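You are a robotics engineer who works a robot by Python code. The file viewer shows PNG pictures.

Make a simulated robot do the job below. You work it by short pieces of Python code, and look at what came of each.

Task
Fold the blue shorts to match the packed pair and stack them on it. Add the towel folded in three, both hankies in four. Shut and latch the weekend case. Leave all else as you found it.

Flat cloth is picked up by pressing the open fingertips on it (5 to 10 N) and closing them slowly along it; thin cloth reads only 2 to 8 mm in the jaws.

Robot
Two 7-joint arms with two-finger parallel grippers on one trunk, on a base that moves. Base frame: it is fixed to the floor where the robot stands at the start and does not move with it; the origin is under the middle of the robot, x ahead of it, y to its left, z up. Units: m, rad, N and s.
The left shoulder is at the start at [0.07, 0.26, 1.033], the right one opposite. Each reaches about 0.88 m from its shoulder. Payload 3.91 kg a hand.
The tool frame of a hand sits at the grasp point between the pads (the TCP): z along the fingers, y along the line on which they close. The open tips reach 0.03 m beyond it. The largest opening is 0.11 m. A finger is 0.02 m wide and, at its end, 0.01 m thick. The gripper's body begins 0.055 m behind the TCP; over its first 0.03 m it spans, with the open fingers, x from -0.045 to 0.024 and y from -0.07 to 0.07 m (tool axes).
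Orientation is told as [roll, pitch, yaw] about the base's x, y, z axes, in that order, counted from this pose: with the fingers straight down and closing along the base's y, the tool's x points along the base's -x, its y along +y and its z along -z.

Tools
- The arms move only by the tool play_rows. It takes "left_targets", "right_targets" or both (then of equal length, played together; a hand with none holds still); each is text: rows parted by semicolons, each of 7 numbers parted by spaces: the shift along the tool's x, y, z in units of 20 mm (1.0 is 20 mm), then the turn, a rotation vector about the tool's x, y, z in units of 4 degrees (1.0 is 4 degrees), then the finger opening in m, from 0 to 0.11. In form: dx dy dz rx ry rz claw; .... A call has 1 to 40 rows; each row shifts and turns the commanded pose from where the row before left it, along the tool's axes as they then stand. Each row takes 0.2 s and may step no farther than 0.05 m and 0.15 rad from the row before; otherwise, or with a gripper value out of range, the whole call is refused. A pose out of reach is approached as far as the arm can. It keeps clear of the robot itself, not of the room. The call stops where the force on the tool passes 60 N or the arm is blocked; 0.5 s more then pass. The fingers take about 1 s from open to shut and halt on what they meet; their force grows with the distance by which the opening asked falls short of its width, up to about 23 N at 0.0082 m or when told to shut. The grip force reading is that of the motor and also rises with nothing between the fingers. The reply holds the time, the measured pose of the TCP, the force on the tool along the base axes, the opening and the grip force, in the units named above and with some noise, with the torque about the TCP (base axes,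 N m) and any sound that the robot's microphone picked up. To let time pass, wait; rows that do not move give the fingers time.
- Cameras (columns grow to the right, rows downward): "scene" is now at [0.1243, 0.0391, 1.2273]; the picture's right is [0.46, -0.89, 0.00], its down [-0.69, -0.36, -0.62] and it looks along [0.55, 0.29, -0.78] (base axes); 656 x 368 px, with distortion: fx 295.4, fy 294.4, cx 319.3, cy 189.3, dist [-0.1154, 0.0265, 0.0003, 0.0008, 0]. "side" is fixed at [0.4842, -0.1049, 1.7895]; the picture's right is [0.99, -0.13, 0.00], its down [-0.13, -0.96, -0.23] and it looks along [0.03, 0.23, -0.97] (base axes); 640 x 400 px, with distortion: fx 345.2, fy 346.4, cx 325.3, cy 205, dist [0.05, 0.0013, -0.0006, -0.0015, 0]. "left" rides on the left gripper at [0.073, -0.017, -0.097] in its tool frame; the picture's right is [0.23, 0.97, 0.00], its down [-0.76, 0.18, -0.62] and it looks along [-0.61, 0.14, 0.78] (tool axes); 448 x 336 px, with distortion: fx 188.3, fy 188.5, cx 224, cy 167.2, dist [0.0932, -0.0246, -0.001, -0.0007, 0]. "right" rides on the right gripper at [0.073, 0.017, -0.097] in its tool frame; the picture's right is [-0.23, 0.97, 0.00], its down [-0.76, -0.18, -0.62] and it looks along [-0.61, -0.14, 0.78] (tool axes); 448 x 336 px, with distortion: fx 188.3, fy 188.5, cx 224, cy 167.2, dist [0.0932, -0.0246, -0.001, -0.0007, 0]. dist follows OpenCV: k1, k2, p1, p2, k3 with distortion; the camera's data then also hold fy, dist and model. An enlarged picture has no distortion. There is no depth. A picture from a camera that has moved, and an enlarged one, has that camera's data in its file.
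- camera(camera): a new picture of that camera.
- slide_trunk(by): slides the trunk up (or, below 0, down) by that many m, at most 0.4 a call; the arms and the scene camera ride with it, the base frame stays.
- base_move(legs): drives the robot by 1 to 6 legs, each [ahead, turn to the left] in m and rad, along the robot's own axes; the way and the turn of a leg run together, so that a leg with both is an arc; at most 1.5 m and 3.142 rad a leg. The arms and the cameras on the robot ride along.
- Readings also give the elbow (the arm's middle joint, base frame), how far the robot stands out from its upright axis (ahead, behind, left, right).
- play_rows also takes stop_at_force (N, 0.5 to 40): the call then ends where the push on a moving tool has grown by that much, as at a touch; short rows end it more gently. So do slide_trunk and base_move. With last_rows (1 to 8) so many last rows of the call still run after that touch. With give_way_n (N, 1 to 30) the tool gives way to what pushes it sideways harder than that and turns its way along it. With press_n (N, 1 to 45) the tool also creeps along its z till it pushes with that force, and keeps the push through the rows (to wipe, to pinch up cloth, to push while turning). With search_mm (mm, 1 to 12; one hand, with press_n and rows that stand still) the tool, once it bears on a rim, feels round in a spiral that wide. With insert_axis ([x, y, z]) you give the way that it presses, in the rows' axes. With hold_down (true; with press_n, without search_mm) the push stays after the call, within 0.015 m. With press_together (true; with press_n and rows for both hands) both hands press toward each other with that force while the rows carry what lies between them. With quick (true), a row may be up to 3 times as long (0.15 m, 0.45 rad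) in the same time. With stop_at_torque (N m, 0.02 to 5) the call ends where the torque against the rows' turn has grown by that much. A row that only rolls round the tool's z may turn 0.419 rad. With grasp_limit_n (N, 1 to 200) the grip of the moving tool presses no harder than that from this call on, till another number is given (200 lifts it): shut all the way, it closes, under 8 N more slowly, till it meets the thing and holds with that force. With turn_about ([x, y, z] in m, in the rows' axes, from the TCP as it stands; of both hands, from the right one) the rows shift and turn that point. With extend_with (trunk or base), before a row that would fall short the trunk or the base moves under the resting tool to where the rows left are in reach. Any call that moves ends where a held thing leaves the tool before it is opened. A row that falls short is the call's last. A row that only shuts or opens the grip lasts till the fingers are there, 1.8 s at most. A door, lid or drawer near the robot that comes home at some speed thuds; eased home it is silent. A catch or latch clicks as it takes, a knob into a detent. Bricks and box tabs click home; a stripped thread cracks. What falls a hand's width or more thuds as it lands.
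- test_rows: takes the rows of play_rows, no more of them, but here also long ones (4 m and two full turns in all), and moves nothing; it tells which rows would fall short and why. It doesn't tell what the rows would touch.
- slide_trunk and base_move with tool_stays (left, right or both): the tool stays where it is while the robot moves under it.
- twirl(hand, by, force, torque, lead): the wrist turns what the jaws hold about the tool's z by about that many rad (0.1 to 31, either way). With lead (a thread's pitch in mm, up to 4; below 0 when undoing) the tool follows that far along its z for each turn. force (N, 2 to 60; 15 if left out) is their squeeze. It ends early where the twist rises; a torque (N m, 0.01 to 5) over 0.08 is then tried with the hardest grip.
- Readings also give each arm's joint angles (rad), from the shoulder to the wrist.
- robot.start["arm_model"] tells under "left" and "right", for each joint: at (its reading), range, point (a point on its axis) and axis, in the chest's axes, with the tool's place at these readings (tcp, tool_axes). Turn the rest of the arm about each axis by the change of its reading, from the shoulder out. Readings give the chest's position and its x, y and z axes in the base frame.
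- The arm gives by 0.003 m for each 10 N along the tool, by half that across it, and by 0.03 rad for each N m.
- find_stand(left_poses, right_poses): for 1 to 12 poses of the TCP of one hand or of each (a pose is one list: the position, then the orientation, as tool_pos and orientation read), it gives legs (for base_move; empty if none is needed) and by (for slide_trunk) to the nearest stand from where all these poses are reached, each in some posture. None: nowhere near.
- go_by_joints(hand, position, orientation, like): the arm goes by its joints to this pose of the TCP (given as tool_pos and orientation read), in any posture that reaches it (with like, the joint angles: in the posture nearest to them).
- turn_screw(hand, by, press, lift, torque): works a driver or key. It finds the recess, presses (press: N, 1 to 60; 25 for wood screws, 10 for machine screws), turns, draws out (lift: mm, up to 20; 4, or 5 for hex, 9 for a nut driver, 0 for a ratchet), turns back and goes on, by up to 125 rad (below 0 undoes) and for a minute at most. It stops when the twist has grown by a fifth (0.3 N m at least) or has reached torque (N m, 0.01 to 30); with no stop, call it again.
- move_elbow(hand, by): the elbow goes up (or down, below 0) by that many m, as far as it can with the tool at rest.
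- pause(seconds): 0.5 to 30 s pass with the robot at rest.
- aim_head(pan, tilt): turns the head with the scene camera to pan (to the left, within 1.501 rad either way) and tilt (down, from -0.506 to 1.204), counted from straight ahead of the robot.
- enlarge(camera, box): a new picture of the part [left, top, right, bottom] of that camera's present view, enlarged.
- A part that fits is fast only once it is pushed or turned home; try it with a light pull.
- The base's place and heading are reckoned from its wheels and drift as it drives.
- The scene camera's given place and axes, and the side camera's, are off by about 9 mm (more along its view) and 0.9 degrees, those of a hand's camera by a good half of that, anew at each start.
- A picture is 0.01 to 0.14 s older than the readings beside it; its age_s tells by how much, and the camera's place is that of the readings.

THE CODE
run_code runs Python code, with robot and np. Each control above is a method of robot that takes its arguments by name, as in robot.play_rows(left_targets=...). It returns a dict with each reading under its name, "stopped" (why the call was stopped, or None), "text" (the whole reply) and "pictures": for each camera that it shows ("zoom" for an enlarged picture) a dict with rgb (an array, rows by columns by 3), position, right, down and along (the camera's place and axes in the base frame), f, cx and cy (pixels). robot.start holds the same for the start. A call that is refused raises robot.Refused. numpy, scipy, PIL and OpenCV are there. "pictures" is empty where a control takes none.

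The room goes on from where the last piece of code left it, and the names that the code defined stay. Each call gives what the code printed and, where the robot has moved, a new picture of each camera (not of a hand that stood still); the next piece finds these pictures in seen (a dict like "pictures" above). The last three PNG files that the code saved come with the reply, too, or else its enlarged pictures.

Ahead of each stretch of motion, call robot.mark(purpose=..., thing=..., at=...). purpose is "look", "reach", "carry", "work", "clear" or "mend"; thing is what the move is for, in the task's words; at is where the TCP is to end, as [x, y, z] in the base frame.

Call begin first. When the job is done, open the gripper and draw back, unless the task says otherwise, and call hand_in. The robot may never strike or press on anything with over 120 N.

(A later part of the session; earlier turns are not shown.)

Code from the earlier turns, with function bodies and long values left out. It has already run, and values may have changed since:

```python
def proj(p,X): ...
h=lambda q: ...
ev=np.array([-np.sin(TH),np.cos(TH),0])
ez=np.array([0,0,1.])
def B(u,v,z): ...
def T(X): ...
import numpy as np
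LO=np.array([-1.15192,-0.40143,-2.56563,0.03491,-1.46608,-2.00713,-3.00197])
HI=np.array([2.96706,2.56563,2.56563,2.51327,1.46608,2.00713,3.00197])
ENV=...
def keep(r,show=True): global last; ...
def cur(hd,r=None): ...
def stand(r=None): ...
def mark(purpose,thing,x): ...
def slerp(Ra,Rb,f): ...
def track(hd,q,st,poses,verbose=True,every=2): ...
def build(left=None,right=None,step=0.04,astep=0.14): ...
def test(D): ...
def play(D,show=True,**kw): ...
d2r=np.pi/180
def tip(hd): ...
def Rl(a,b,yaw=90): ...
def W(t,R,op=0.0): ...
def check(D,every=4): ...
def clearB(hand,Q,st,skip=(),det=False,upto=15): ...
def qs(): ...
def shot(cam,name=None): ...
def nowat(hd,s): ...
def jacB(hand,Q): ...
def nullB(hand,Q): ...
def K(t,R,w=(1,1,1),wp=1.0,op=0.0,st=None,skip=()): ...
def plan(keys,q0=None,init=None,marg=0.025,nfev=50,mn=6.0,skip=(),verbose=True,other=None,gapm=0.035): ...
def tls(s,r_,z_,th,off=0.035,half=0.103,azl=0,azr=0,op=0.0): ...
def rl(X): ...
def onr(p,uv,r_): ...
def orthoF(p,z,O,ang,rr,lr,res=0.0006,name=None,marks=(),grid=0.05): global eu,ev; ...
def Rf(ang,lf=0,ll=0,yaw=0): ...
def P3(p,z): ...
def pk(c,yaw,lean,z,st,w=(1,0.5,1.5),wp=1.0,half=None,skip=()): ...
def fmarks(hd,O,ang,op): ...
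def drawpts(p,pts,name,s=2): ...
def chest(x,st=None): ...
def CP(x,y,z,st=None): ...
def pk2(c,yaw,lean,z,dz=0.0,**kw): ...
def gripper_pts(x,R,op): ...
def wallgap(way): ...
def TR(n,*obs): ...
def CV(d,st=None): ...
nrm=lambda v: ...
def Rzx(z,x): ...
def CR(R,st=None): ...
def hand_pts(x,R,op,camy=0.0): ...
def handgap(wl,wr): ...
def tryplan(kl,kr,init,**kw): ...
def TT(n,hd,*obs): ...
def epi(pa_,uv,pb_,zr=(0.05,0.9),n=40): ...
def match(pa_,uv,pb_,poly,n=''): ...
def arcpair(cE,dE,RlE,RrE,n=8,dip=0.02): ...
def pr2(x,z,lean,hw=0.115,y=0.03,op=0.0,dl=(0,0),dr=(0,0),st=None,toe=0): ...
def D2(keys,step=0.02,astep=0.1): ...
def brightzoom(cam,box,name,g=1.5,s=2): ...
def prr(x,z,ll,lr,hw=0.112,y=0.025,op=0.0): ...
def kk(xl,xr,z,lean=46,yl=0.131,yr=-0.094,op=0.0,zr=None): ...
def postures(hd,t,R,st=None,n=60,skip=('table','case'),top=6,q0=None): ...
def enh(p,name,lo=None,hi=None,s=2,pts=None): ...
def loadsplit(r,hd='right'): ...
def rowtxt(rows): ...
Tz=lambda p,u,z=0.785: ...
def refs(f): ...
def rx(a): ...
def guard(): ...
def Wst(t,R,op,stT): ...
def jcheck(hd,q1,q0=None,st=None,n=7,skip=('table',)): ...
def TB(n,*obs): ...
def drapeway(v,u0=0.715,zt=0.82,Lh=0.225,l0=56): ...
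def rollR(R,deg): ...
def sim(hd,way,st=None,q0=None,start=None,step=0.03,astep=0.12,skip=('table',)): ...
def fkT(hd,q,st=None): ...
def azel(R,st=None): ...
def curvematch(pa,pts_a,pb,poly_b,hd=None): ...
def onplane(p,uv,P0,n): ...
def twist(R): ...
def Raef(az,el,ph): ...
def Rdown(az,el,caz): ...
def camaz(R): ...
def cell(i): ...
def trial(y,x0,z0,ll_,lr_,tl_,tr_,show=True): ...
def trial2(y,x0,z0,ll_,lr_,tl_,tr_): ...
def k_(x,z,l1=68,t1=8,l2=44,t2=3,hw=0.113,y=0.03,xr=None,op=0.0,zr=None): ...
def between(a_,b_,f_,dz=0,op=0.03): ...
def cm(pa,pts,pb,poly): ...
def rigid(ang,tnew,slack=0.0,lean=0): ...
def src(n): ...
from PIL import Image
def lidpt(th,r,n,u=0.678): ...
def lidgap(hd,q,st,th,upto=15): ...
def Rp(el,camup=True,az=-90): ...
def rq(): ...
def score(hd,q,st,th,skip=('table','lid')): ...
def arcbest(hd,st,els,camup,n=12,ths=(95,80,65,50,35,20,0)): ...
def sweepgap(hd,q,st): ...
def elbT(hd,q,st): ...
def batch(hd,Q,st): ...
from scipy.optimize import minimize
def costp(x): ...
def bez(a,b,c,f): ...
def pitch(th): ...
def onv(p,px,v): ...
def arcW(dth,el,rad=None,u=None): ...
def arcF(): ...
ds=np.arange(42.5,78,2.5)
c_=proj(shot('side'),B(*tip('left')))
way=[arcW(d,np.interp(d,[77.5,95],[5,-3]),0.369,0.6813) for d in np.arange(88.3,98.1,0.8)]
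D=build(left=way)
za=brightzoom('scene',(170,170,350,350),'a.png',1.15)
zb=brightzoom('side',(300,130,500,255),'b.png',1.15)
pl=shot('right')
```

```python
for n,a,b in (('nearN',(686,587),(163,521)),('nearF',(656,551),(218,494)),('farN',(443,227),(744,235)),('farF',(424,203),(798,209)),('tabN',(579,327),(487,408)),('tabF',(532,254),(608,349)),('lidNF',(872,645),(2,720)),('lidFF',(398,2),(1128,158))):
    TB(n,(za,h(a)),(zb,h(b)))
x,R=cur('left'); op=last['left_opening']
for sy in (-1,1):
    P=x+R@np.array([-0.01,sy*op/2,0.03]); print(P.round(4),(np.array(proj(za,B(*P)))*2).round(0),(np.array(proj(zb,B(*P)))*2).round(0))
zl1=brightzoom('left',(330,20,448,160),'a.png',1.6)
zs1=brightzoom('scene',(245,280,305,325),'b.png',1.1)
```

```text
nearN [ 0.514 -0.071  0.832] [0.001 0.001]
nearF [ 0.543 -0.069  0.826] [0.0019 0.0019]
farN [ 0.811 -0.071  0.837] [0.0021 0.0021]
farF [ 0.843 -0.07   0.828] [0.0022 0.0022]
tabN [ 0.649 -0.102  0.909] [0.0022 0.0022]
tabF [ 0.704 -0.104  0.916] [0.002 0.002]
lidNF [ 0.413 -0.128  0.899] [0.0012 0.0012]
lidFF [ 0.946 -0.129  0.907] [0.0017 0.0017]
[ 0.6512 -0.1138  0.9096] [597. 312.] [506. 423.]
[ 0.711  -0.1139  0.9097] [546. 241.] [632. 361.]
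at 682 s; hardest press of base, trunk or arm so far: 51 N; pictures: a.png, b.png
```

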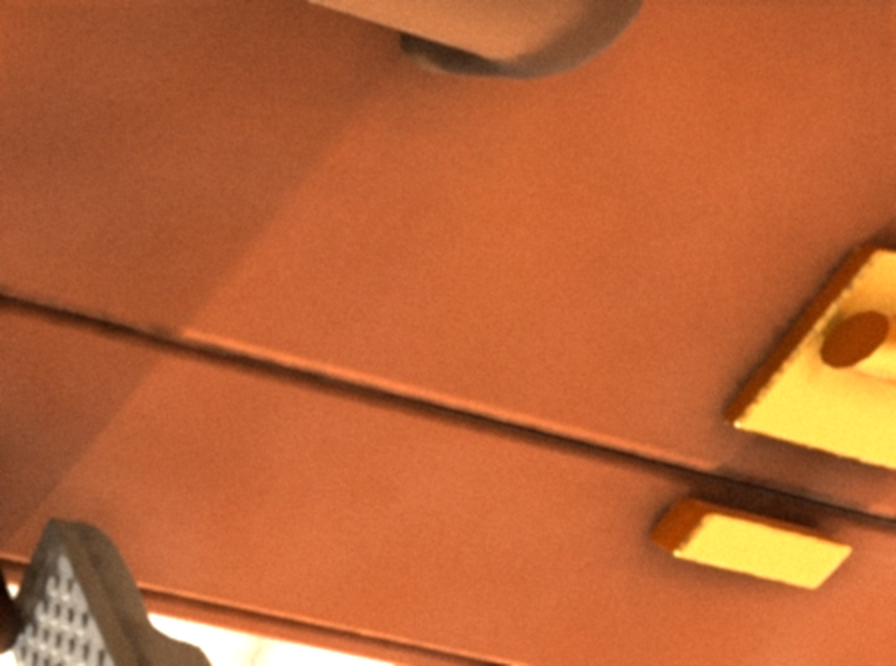

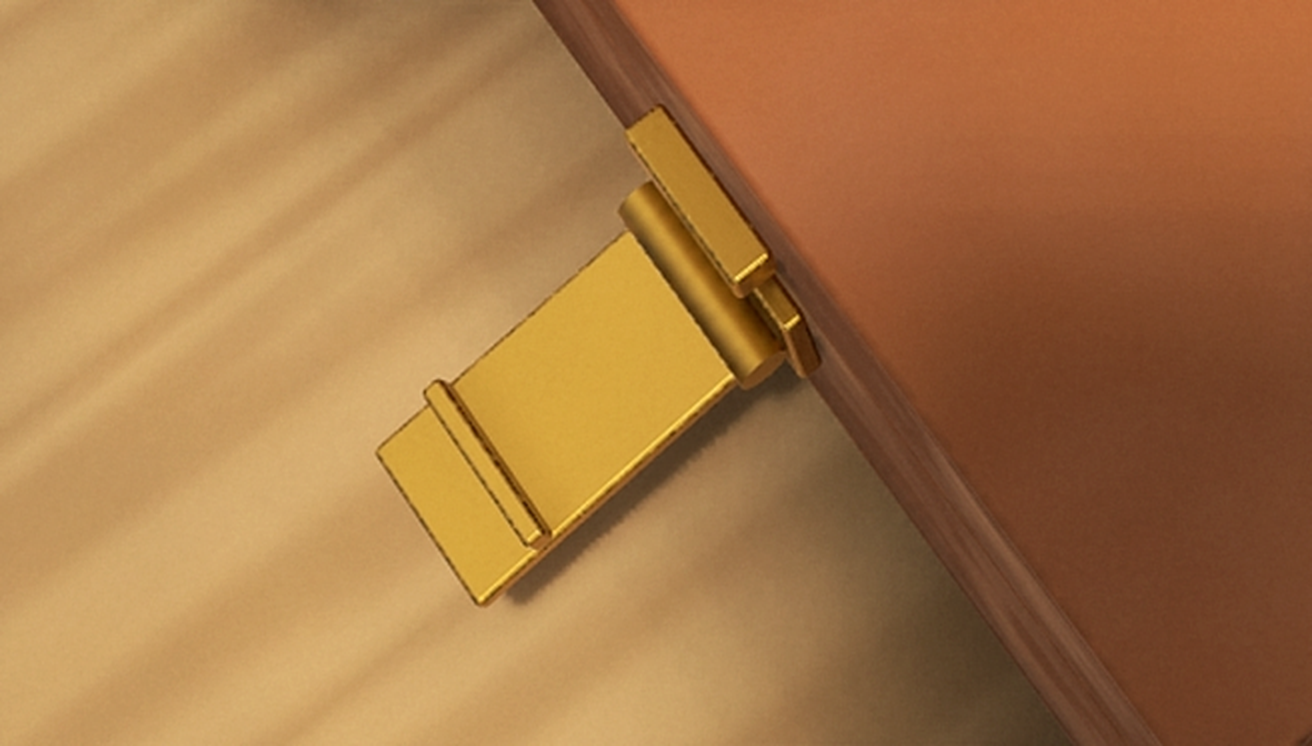

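```python
def onu(p,px,u):
    o=T(p['position']); d=Tz(p,px,0.85)-o; return o+d*(u-o[0])/d[0]
print('pin',onu(zl1,(853,338),0.816).round(4),'seam',onv(zl1,(450,412),-0.126).round(4),'catch',onv(zl1,(676,553),-0.119).round(4),onv(zl1,(815,587),-0.119).round(4),onv(zl1,(851,547),-0.119).round(4))
tR=np.array([0.60,-0.25,0.925]); t0r=tip('right'); R0r=cur('right')[1]
for lu,lv,yaw in ((35,10,10),(30,10,20),(38,15,30),(35,15,0)):
    Rr=Rl(lu,lv,yaw); wr=[W((0.385,-0.22,0.975),slerp(R0r,Rr,0.2),0.004),W((0.50,-0.24,0.975),slerp(R0r,Rr,0.7),0.004),W(tR,Rr,0.004)]
    P=hand_pts(*W(tR-ez*0.015,Rr,0.004),camy=0.017)
    print(lu,lv,yaw,'body low %.3f'%P[24:,2].min(),sim('right',wr,skip=('table','lid')))
```

```text
pin [ 0.816  -0.1176  0.8398] seam [ 0.7733 -0.126   0.8633] catch [ 0.8185 -0.119   0.8744] [ 0.8462 -0.119   0.8746] [ 0.8458 -0.119   0.8671]
35 10 10 body low 0.947 (0.028312673660624916, {'wallR': -0.041, 'self': 0.057}, array([ 1.53,  0.14, -2.21,  1.95, -0.41, -0.65,  2.18]), 0.32)
30 10 20 body low 0.957 (0.02913108580372913, {'wallR': -0.046, 'self': 0.058}, array([ 1.61,  0.07, -2.26,  1.91, -0.44, -0.53,  2.14]), 0.36)
38 15 30 body low 0.933 (0.024904063886195864, {'wallR': -0.043, 'self': 0.058}, array([ 1.32,  0.31, -1.97,  1.94, -0.43, -0.64,  1.56]), 0.34)
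35 15 0 body low 0.946 (0.02699475297830383, {'wallR': -0.043, 'self': 0.058}, array([ 1.36,  0.29, -1.97,  1.92, -0.51, -0.59,  2.16]), 0.31)
at 682 s; hardest press of base, trunk or arm so far: 51 N; pictures: none, as the robot has not moved
```

```python
ENV0=dict(ENV); ENV.pop('lid'); ENV['case']=([0.408,-0.48,0.77],[0.95,-0.125,0.908]); ENV['wallR']=([-2,-2,0],[2,-0.556,3])
qr0=qs()['right']; st=stand()
def lowpt(q):
    t,R=fkT('right',q); P=hand_pts(t-0.03*R[:,2],R,0.004,camy=0.017); lo,hi=np.array(ENV['case'][0]),np.array(ENV['case'][1])
    dd=np.linalg.norm(np.maximum(np.maximum(lo-P,P-hi),0),axis=1); return dd[:24].min(),dd[24:].min()
def cost2(q):
    t,R=fkT('right',q); d=clearB('right',q[None],st,det=True,skip=('table','case')); c=min(v[0] for v in d.values())
    return 400*np.sum((t-[0.58,-0.25,0.935])**2)+200*max(0,0.08-c)**2+300*max(0,0.06-lowpt(q)[1])**2+0.02*np.sum(((q-qr0)*[1,1,1,0.8,0.5,0.5,0.5])**2)
res=minimize(cost2,[0.4,0.27,-0.85,1.95,-0.85,-1.0,0.6],bounds=list(zip(LO+0.1,HI-0.1))); qs1=res.x
t,R=fkT('right',qs1); print(qs1.round(2),t.round(3),R.round(2),lowpt(qs1),elbT('right',qs1,st).round(3))
for f_ in np.linspace(0,1,9):
    q=qr0+(qs1-qr0)*f_; t,R=fkT('right',q); d=clearB('right',q[None],st,det=True,skip=('table','case')); k=min(d,key=lambda k:d[k][0]); print(t.round(3),np.round(lowpt(q),3),k,d[k][0].round(3))
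```

```text
[ 0.62  0.24 -0.87  1.98 -1.37 -0.9   0.89] [ 0.58  -0.25   0.936] [[-0.41 -0.69  0.59]
 [-0.75  0.62  0.21]
 [-0.52 -0.36 -0.78]] (np.float64(0.019015192212860743), np.float64(0.05707802262181849)) [ 0.24  -0.436  1.041]
[ 0.372 -0.215  0.928] [0.037 0.1  ] self 0.075
[ 0.398 -0.207  0.917] [0.014 0.07 ] self 0.082
[ 0.423 -0.203  0.909] [0.    0.042] self 0.094
[ 0.449 -0.201  0.904] [0.    0.017] cam 0.094
[ 0.475 -0.203  0.902] [0.    0.024] cam 0.093
[ 0.502 -0.209  0.904] [0.    0.028] cam 0.091
[ 0.528 -0.219  0.91 ] [0.    0.018] cam 0.09
[ 0.554 -0.233  0.92 ] [0.003 0.032] cam 0.087
[ 0.58  -0.25   0.936] [0.019 0.057] wallR 0.08
at 682 s; hardest press of base, trunk or arm so far: 51 N; pictures: none, as the robot has not moved
```

```python
qs1=np.array([0.52,0.22,-0.80,1.97,-1.15,-0.98,0.85]); t,R=fkT('right',qs1); print(t.round(3),lowpt(qs1),elbT('right',qs1,st).round(3))
qm=(qr0+qs1)/2+np.array([0.10,0,0.05,0.20,0.1,0.25,0])
Qb=[bez(qr0,qm,qs1,f_) for f_ in np.linspace(0,1,15)]
for q in Qb[::2]:
    t,R=fkT('right',q); d=clearB('right',q[None],st,det=True,skip=('table','case')); k=min(d,key=lambda k:d[k][0]); print(q.round(2),t.round(3),np.round(lowpt(q),3),k,d[k][0].round(3))
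wr=[W(*fkT('right',q),0.0) for q in Qb[1:]]
Q=track('right',qr0,st,wr,every=2)
```

```text
[ 0.603 -0.252  0.945] (np.float64(0.02677789736214453), np.float64(0.048838671269847644)) [ 0.221 -0.414  1.019]
[-0.36  0.69 -0.63  2.4  -0.33 -0.55  0.76] [ 0.372 -0.215  0.928] [0.037 0.1  ] self 0.075
[-0.21  0.62 -0.65  2.39 -0.42 -0.55  0.77] [ 0.42  -0.215  0.957] [0.037 0.071] self 0.073
[-0.07  0.55 -0.66  2.36 -0.52 -0.57  0.78] [ 0.46  -0.214  0.977] [0.057 0.066] self 0.085
[ 0.07  0.49 -0.68  2.31 -0.63 -0.61  0.8 ] [ 0.495 -0.213  0.986] [0.068 0.058] cam 0.097
[ 0.19  0.42 -0.7   2.25 -0.75 -0.67  0.81] [ 0.527 -0.214  0.986] [0.069 0.047] cam 0.094
[ 0.31  0.35 -0.73  2.18 -0.87 -0.76  0.82] [ 0.556 -0.219  0.977] [0.06  0.048] cam 0.091
[ 0.42  0.29 -0.76  2.08 -1.01 -0.86  0.84] [ 0.582 -0.231  0.962] [0.044 0.047] cam 0.087
[ 0.52  0.22 -0.8   1.97 -1.15 -0.98  0.85] [ 0.603 -0.252  0.945] [0.027 0.049] cam 0.081
r 0 [ 0.372 -0.225  0.957] e0.000 [-0.28  0.66 -0.65  2.4  -0.36 -0.55  0.76] elb [-0.08 -0.36  1.03] self 0.072 case 0.083
r 2 [ 0.415 -0.225  0.98 ] e0.000 [-0.13  0.6  -0.68  2.38 -0.44 -0.56  0.77] elb [-0.04 -0.38  1.01] case 0.074 self 0.078
r 4 [ 0.452 -0.224  0.994] e0.000 [ 0.02  0.55 -0.72  2.34 -0.52 -0.59  0.79] elb [ 0.01 -0.39  1.  ] case 0.070 self 0.094
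r 6 [ 0.486 -0.224  1.   ] e0.000 [ 0.17  0.49 -0.76  2.29 -0.62 -0.64  0.81] elb [ 0.06 -0.41  1.  ] case 0.048 cam 0.096
r 8 [ 0.518 -0.227  0.997] e0.000 [ 0.3   0.44 -0.81  2.22 -0.72 -0.71  0.83] elb [ 0.11 -0.42  1.  ] case 0.039 wallR 0.092
r 10 [ 0.546 -0.234  0.987] e0.000 [ 0.44  0.38 -0.87  2.13 -0.83 -0.79  0.86] elb [ 0.16 -0.44  1.02] case 0.040 wallR 0.079
r 12 [ 0.572 -0.248  0.973] e0.000 [ 0.56  0.32 -0.93  2.03 -0.96 -0.89  0.9 ] elb [ 0.2  -0.45  1.03] case 0.044 wallR 0.071
r 13 [ 0.583 -0.257  0.966] e0.000 [ 0.62  0.29 -0.97  1.98 -1.03 -0.94  0.92] elb [ 0.23 -0.45  1.04] case 0.046 wallR 0.068
at 682 s; hardest press of base, trunk or arm so far: 51 N; pictures: none, as the robot has not moved
```

```python
PIN=np.array([-0.118,0.839])
def Cw(u,psi,r,el,op=0.0):
    R=Rp(el,False); C=np.array([u,PIN[0]+r*np.cos(psi*d2r),PIN[1]+r*np.sin(psi*d2r)]); return W(C+0.01*R[:,0],R,op)
uF=0.832; w0=Cw(uF,-37,0.0465,-38); R38=w0[1]; pre=(w0[0]-R38[:,2]*0.038,R38,0.0)
tl=tip('left'); Rl0=cur('left')[1]
wl=[W(tl,Rl0,0.072),W(tl,Rl0,0.072),W(tl+ev*0.006,Rl0,0.072),W(tl+ev*0.025,Rl0,0.072)]
a_=tl+ev*0.025; b_=np.array([0.72,-0.0,0.895]); c_=pre[0]+0.03*R38[:,2]
for f_ in np.linspace(0,1,11)[1:]:
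    wl.append(W(bez(a_,b_,c_,f_),slerp(Rl0,R38,f_),max(0,0.072*(1-f_*1.3))))
print(len(wl),len(wr),min(hand_pts(*w_,camy=-0.017)[:,2].min() for w_ in wl))
D={'left':wl,'right':wr}; ok=check(D,3)
if ok:
    mark('reach','weekend case latch',pre[0]); r=play(D); print(tip('left'),tip('right'))
    pl=brightzoom('left',(120,20,340,185),'a.png',1.3)
    za=brightzoom('scene',(150,185,260,247),'b.png',1.1); zb=brightzoom('side',(385,135,465,185),'c.png',1.1)
```

```text
14 14 0.8163914395095392
14 every row is in reach
l 0 [ 0.681 -0.083  0.901] e0.000 [-0.16  0.75 -0.52  1.74 -0.16  0.43  0.47] elb [0.58 0.37 1.05] case 0.083 cam 0.123
l 3 [ 0.673 -0.06   0.901] e0.000 [-0.22  0.79 -0.5   1.77 -0.13  0.46  0.46] elb [0.57 0.38 1.06] case 0.107 cam 0.123
l 6 [ 0.707 -0.019  0.898] e0.000 [-0.25  0.94 -0.45  1.81 -0.18  0.36  0.56] elb [0.6  0.41 1.1 ] cam 0.121 case 0.145
l 9 [ 0.753 -0.003  0.883] e0.000 [-0.14  1.01 -0.47  1.75 -0.3   0.27  0.62] elb [0.63 0.41 1.12] cam 0.120 case 0.154
l 12 [ 0.81  -0.012  0.857] e0.000 [ 0.11  0.99 -0.57  1.57 -0.52  0.18  0.63] elb [0.67 0.37 1.11] cam 0.119 case 0.135
l 13 [ 0.832 -0.021  0.845] e0.000 [ 0.22  0.95 -0.62  1.48 -0.6   0.16  0.62] elb [0.68 0.34 1.11] cam 0.118 case 0.123
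r 0 [ 0.372 -0.225  0.957] e0.000 [-0.28  0.66 -0.65  2.4  -0.36 -0.55  0.76] elb [-0.08 -0.36  1.03] self 0.072 case 0.083
r 3 [ 0.434 -0.225  0.988] e0.000 [-0.05  0.57 -0.7   2.36 -0.48 -0.57  0.78] elb [-0.01 -0.39  1.  ] case 0.076 self 0.085
r 6 [ 0.486 -0.224  1.   ] e0.000 [ 0.17  0.49 -0.76  2.29 -0.62 -0.64  0.81] elb [ 0.06 -0.41  1.  ] case 0.048 cam 0.096
r 9 [ 0.532 -0.23   0.993] e0.000 [ 0.37  0.41 -0.84  2.18 -0.77 -0.75  0.84] elb [ 0.13 -0.43  1.01] case 0.039 wallR 0.085
r 12 [ 0.572 -0.248  0.973] e0.000 [ 0.56  0.32 -0.93  2.03 -0.96 -0.89  0.9 ] elb [ 0.2  -0.45  1.03] case 0.044 wallR 0.071
r 13 [ 0.583 -0.257  0.966] e0.000 [ 0.62  0.29 -0.97  1.98 -1.03 -0.94  0.92] elb [ 0.23 -0.45  1.04] case 0.046 wallR 0.068
gap 0.306
t 686.1 stopped: None stand [ 0.215  0.007 -0.692  1.333]
  l [ 0.8317 -0.0243  0.8446] lean [ -0. -51.] yaw-90 open 0.0 grip 16.9 F [-0.6  0.1  0.4] q [ 0.23  0.94 -0.61  1.48 -0.61  0.14  0.62] cam 0.118
  r [ 0.5833 -0.2582  0.9659] lean [44. 14.] yaw33 open 0.0 grip 18.1 F [ 0.9 -0.   0.2] q [ 0.61  0.29 -0.96  1.98 -1.02 -0.94  0.9 ] case 0.045
   > left joints allow a turn about the tool's z of: [4.014, -2.793]
   > right joints allow a turn about the tool's z of: [2.269, -4.538]
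   > hardest press of base, trunk or arm so far: 51 N
[ 0.8317 -0.0478  0.8259] [ 0.6038 -0.2528  0.9447]
at 686 s; hardest press of base, trunk or arm so far: 51 N; pictures: scene, right, left, side, a.png, b.png, c.png
```

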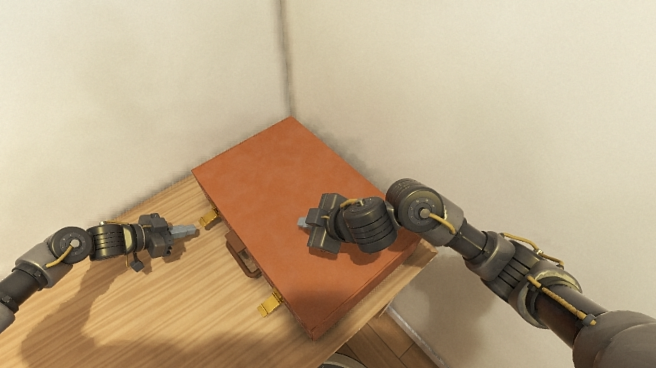

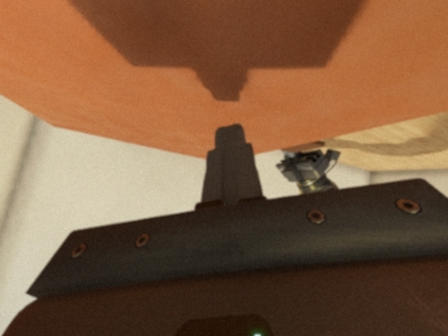

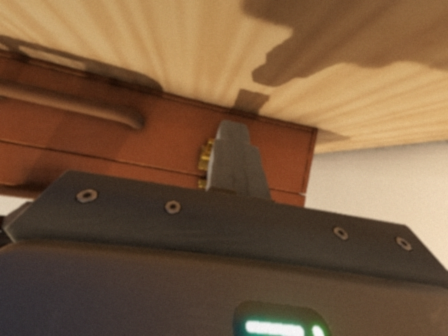

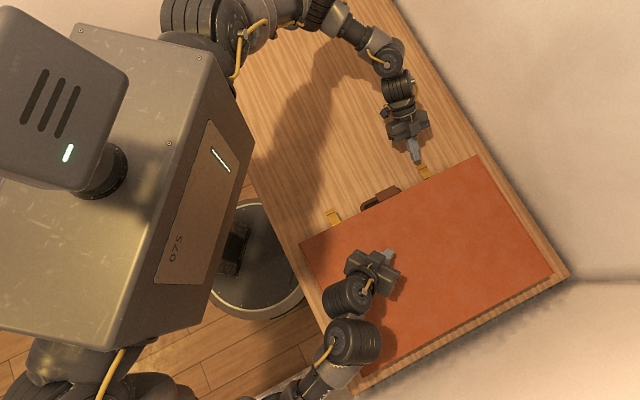

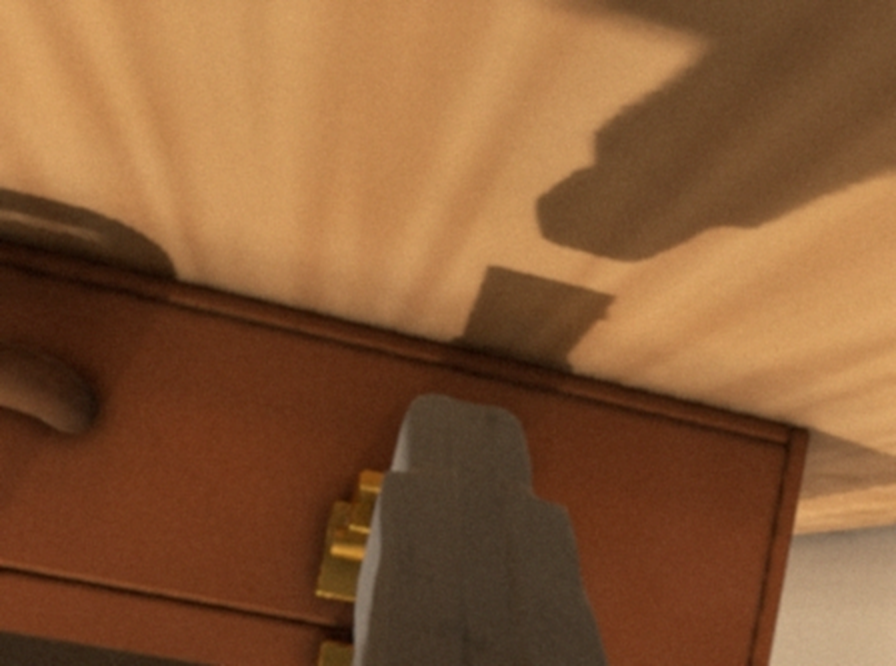

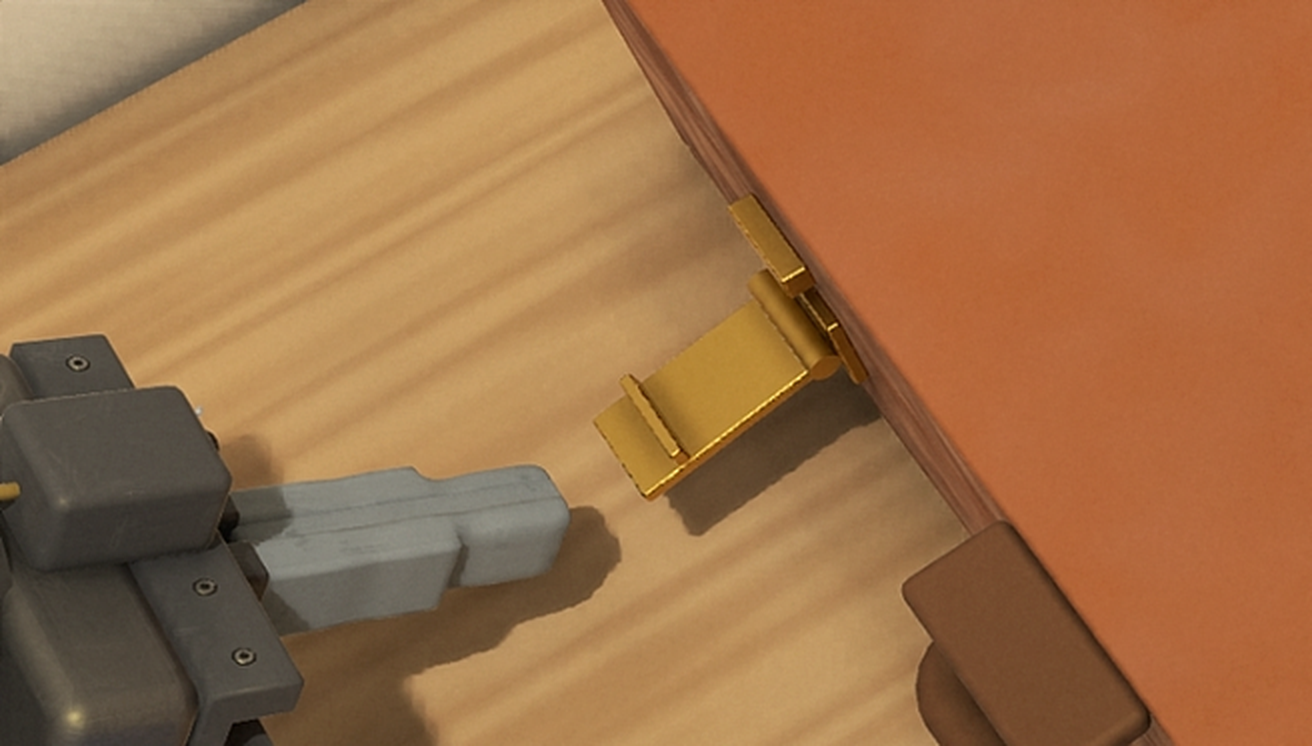

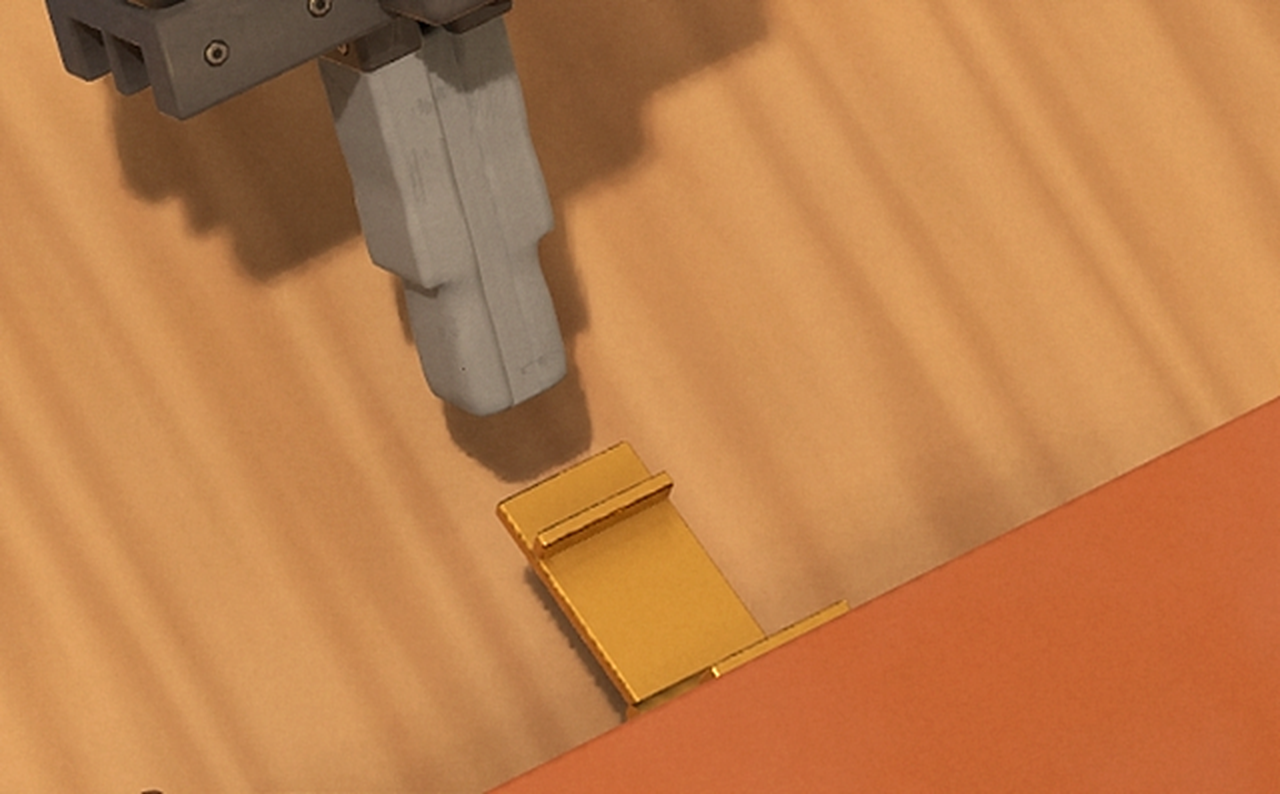

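```python
print('flap tip underside',onv(pl,(362,472),-0.069).round(4),'pin',onu(pl,(333,549),0.8165).round(4))
TB('farN',(za,h((648,497))),(zb,h((498,505)))); TB('farF',(za,h((595,420))),(zb,h((624,442)))); TB('finger',(za,h((553,480))),(zb,h((512,405))))
x,R=cur('left'); print('finger corner',(x+R@np.array([-0.01,0,0.03])).round(4))
x,R=cur('right'); Rr=R
D=build(right=[(x-ez*0.036,R,0.0)],step=0.006)
mark('work','weekend case lid',x-ez*0.03); r=play(D,stop_at_force=5); print(tip('right'))
ax=[float(a) for a in cur('right')[1].T@(-ez)]
r=keep(robot.play_rows(right_targets='; '.join(['0 0 0 0 0 0 0']*5),press_n=20,insert_axis=ax,hold_down=True)); print(tip('right'))
```

```text
flap tip underside [ 0.818  -0.069   0.8291] pin [ 0.8165 -0.1476  0.8426]
farN [ 0.813 -0.07   0.832] [0.002 0.002]
farF [ 0.84  -0.07   0.833] [0.0023 0.0023]
finger [ 0.819 -0.056  0.848] [0.0034 0.0034]
finger corner [ 0.8317 -0.054   0.8337]
t 688.2 stopped: stopped in row 6 (right hand): the force on the tool changed by as much as was asked; the commanded pose now lies on the row's line, as far along as the tool got stand [ 0.214  0.007 -0.692  1.333]
  l [ 0.8308 -0.024   0.845 ] lean [ -0. -51.] yaw-90 open 0.0 grip 16.3 F [-0.6  0.1  0.4] q [ 0.22  0.95 -0.61  1.48 -0.61  0.14  0.62] cam 0.118
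  r [ 0.5815 -0.258   0.9394] lean [44. 14.] yaw33 open 0.0 grip 17.7 F [-0.2 -0.3  2.6] q [ 0.55  0.3  -0.98  1.93 -0.86 -0.92  0.72] case 0.019
   > right joints allow a turn about the tool's z of: [2.618, -4.538]
   > hardest press of base, trunk or arm so far: 51 N
   > stopped in row 6 (right hand): the force on the tool changed by as much as was asked; the commanded pose now lies on the row's line, as far along as the tool got
[ 0.6021 -0.2526  0.9183]
t 689.3 stopped: None stand [ 0.213  0.008 -0.692  1.333]
  l [ 0.8301 -0.0233  0.8454] lean [  0. -51.] yaw-90 open 0.0 grip 16.0 F [-0.7  0.   0.3] q [ 0.22  0.94 -0.61  1.48 -0.61  0.14  0.62] cam 0.118
  r [ 0.5827 -0.258   0.9384] lean [45. 15.] yaw33 open 0.0 grip 17.4 F [ 0.5 -0.2 19.4] q [ 0.54  0.31 -0.98  1.92 -0.82 -0.91  0.68] case 0.016
   > right joints allow a turn about the tool's z of: [2.793, -4.538]
   > hardest press of base, trunk or arm so far: 51 N
[ 0.6036 -0.2525  0.9176]
at 689 s; hardest press of base, trunk or arm so far: 51 N; pictures: scene, right, side
```

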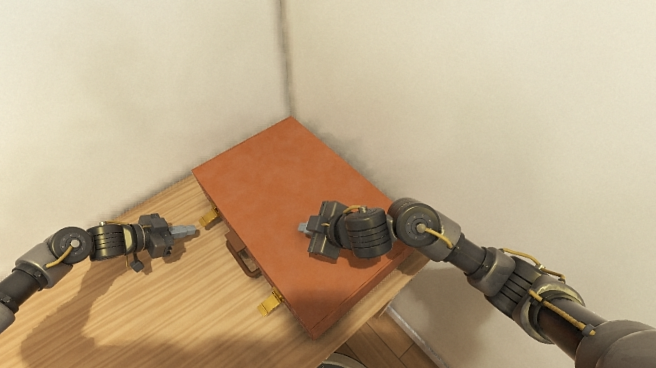

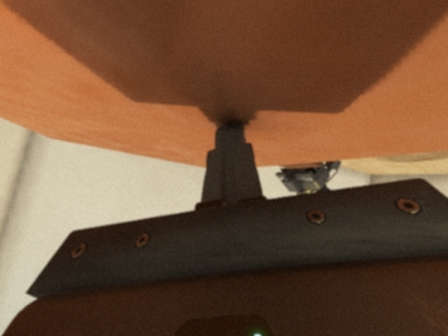

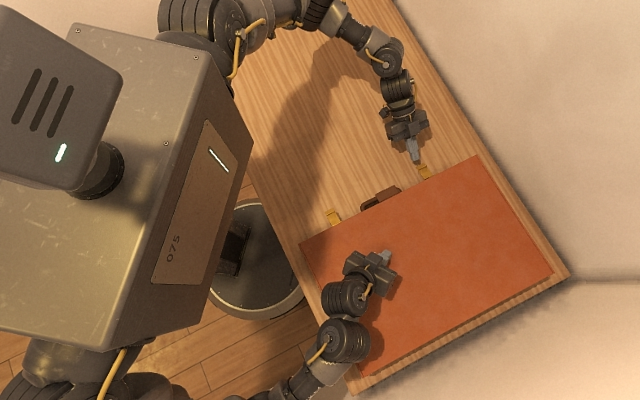

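```python
def swing(u,psis):
    return [Cw(u,p_,np.interp(p_,[-37,-10,20,90],[0.0465,0.041,0.040,0.040]),np.interp(p_,[-37,0,70],[-38,-36,-16])) for p_ in psis]
def latF():
    x,R=cur('left'); C=x+R@np.array([-0.01,0,0.03]); d=C[1:]-PIN
    print('corner',C.round(4),'psi %.1f r %.4f'%(np.degrees(np.arctan2(d[1],d[0])),np.hypot(*d)),'F',T(last['left_contact_force']).round(1),'right F',T(last['right_contact_force']).round(1))
way=swing(0.831,[-37,-25,-12,0,12,24,36,48,60,68])
D=build(left=way,step=0.012); print(test(D))
mark('work','weekend case latch',way[-1][0]); r=play(D,stop_at_force=12); latF()
za=brightzoom('scene',(160,185,250,236),'a.png',1.1); zb=brightzoom('side',(395,145,465,189),'b.png',1.1); pl=brightzoom('left',(120,20,340,185),'c.png',1.3)
```

```text
every row is in reach
t 694.5 stopped: None stand [ 0.213  0.008 -0.692  1.333]
  l [ 0.8322 -0.072   0.8742] lean [ -0. -73.] yaw-90 open 0.0 grip 15.8 F [-0.7  0.1  0.4] q [ 0.19  0.82 -0.53  1.36 -0.48  0.46  0.52] case 0.089
  r [ 0.5827 -0.2581  0.9384] lean [45. 15.] yaw33 open 0.0 grip 17.6 F [ 0.3 -0.2 19.2] q [ 0.54  0.31 -0.98  1.92 -0.82 -0.91  0.68] case 0.016
   > left joints allow a turn about the tool's z of: [4.014, -2.967]
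   > hardest press of base, trunk or arm so far: 51 N
corner [ 0.8321 -0.1036  0.8752] psi 68.3 r 0.0390 F [-0.7  0.1  0.4] right F [ 0.3 -0.2 19.2]
at 695 s; hardest press of base, trunk or arm so far: 51 N; pictures: scene, left, side, a.png, b.png, c.png
```

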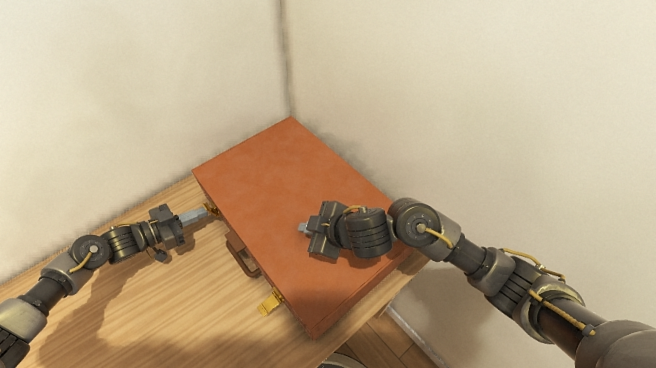

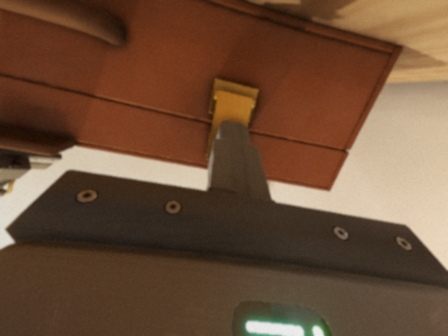

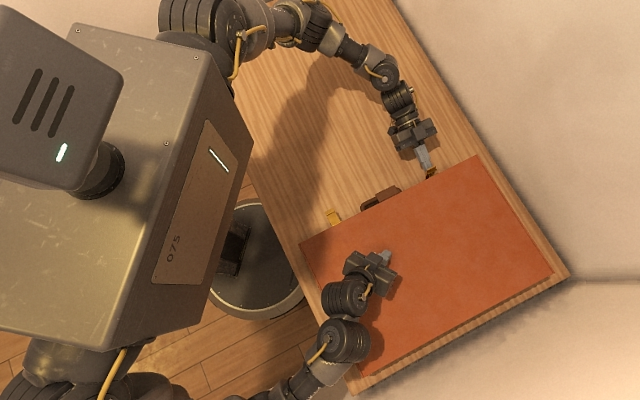

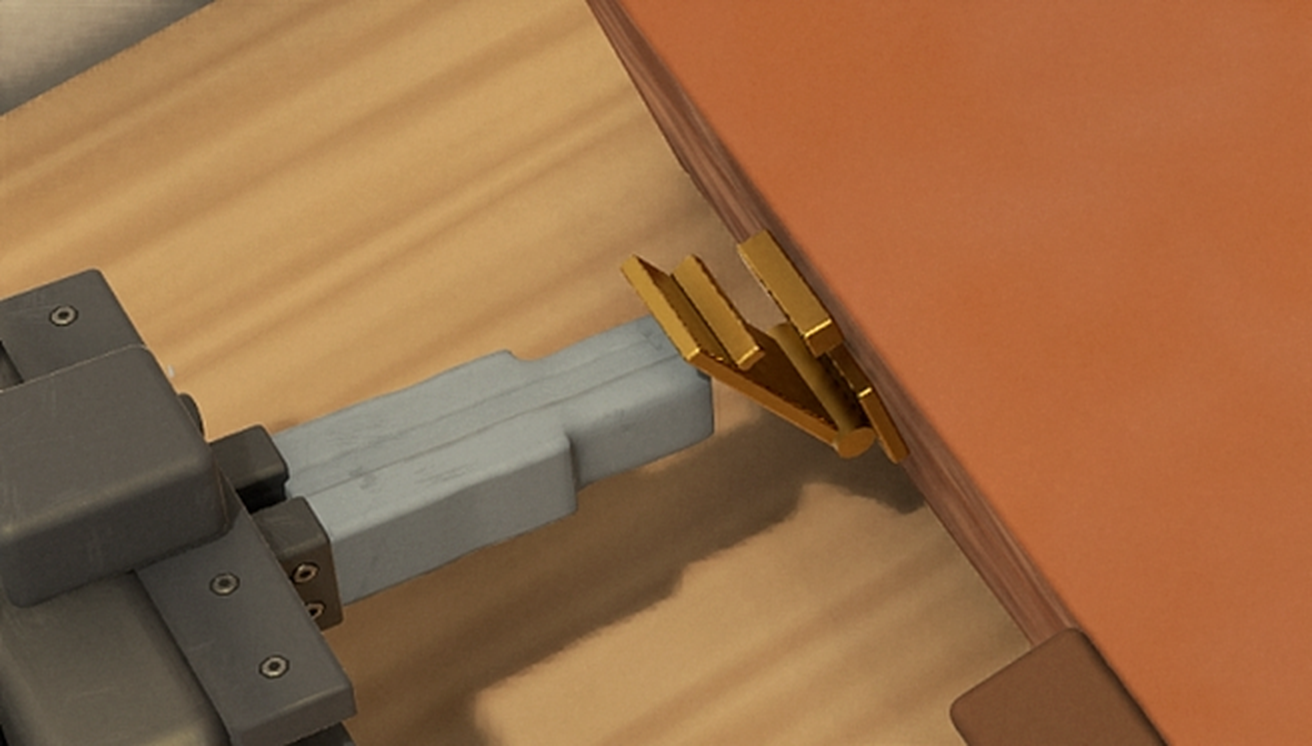

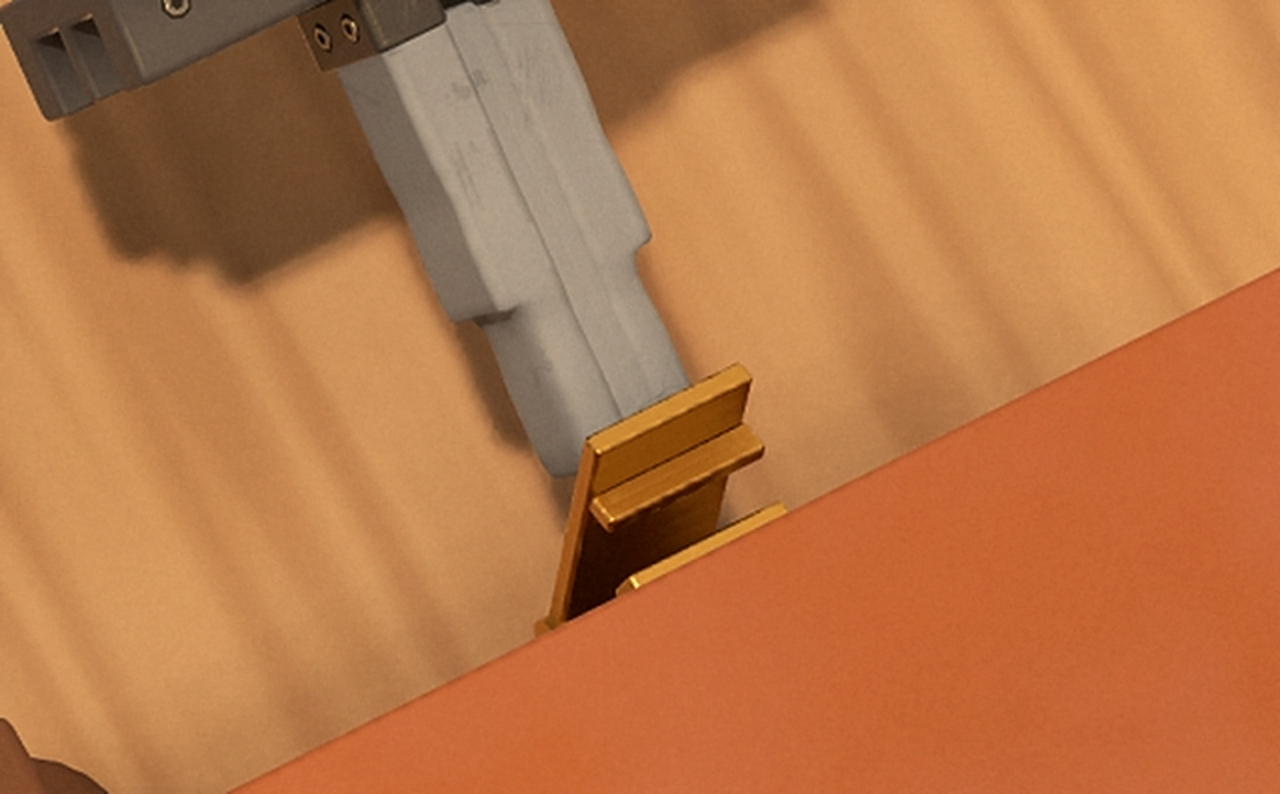

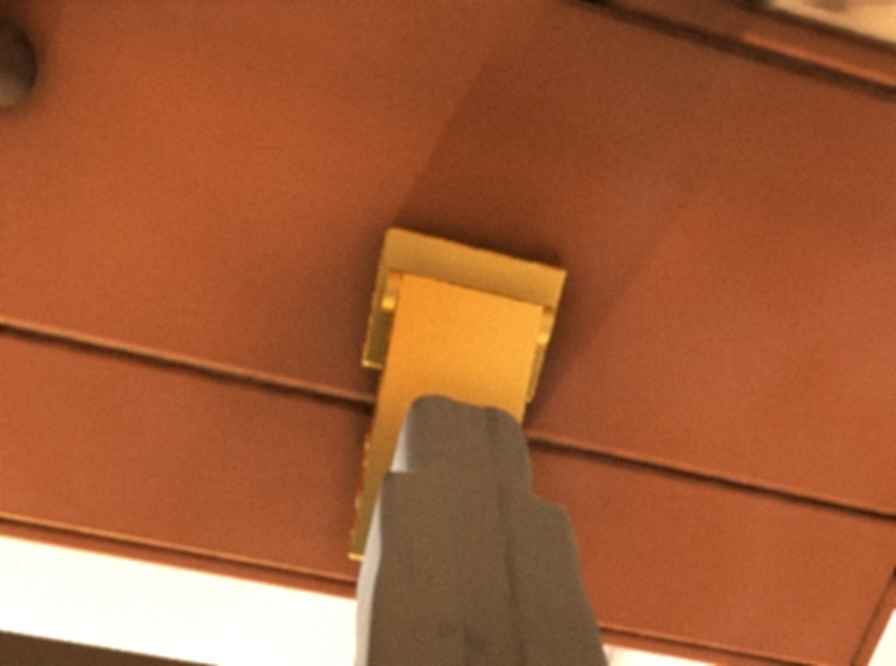

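```python
def Cv(u,v,z,el):
    R=Rp(el,False); return W(np.array([u,v,z])+0.01*R[:,0],R,0.0)
way=[Cv(0.8315,v_,z_,-15) for v_,z_ in ((-0.107,0.8775),(-0.110,0.879),(-0.113,0.880),(-0.125,0.8805))]
D=build(left=way,step=0.002)
mark('work','weekend case latch',way[-2][0]); r=play(D,stop_at_force=20); latF(); print(r['text'])
za=brightzoom('scene',(160,185,250,236),'a.png',1.1); zb=brightzoom('side',(395,145,465,189),'b.png',1.1)
```

```text
t 697.5 stopped: None stand [ 0.213  0.01  -0.692  1.333]
  l [ 0.833  -0.0862  0.8786] lean [  0. -75.] yaw-90 open 0.0 grip 16.0 F [-0.1 12.5  0.2] q [ 0.22  0.79 -0.54  1.35 -0.48  0.45  0.53] case 0.076
  r [ 0.5827 -0.2561  0.9384] lean [45. 14.] yaw33 open 0.0 grip 17.7 F [ 0.8 -0.2 20.3] q [ 0.54  0.31 -0.98  1.92 -0.81 -0.91  0.68] case 0.015
   > left joints allow a turn about the tool's z of: [4.538, -2.967]
   > hardest press of base, trunk or arm so far: 51 N
corner [ 0.833  -0.1178  0.8803] psi 89.7 r 0.0413 F [-0.1 12.5  0.2] right F [ 0.8 -0.2 20.3]
time: 697.5
left_tool_pos: [0.8158, 0.1892, 0.8786]
left_orientation: [-0.01, -1.302, -1.229]
left_contact_force: [-4.2, 11.8, 0.2]
left_moment: [0.01, -0.02, 0.06]
left_opening: 0.0
left_gripper_force: 16.0
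left_joint angles: [0.218, 0.791, -0.536, 1.347, -0.476, 0.454, 0.531]
left_elbow: [0.529, 0.506, 1.068]
right_tool_pos: [0.6343, -0.0528, 0.9384]
right_orientation: [-0.415, -0.707, 1.18]
right_contact_force: [0.8, 0.1, 20.3]
right_still pressing with: 20
right_moment: [0.17, -0.16, 0.05]
right_opening: 0.0
right_gripper_force: 17.7
right_joint angles: [0.536, 0.309, -0.977, 1.923, -0.813, -0.911, 0.675]
right_elbow: [0.332, -0.348, 1.026]
left joints allow a turn about the tool's z of: [4.538, -2.967]
trunk travel left (down, up): [-0.843, 0.097]
robot x, y, heading: [0.1999, 0.0775, -0.368]
stands out: [0.56, 0.28, 0.6, 0.42]
chest position: [0.1984, 0.079, 1.3333]
chest axes: [[0.9356, -0.353, 0.0025], [0.353, 0.9356, -0.0013], [-0.0018, 0.0021, 1.0]]
head pan, tilt: [0.0, 0.949]
hardest press of base, trunk or arm so far: 51 N
at 698 s; hardest press of base, trunk or arm so far: 51 N; pictures: scene, left, side, a.png, b.png
```

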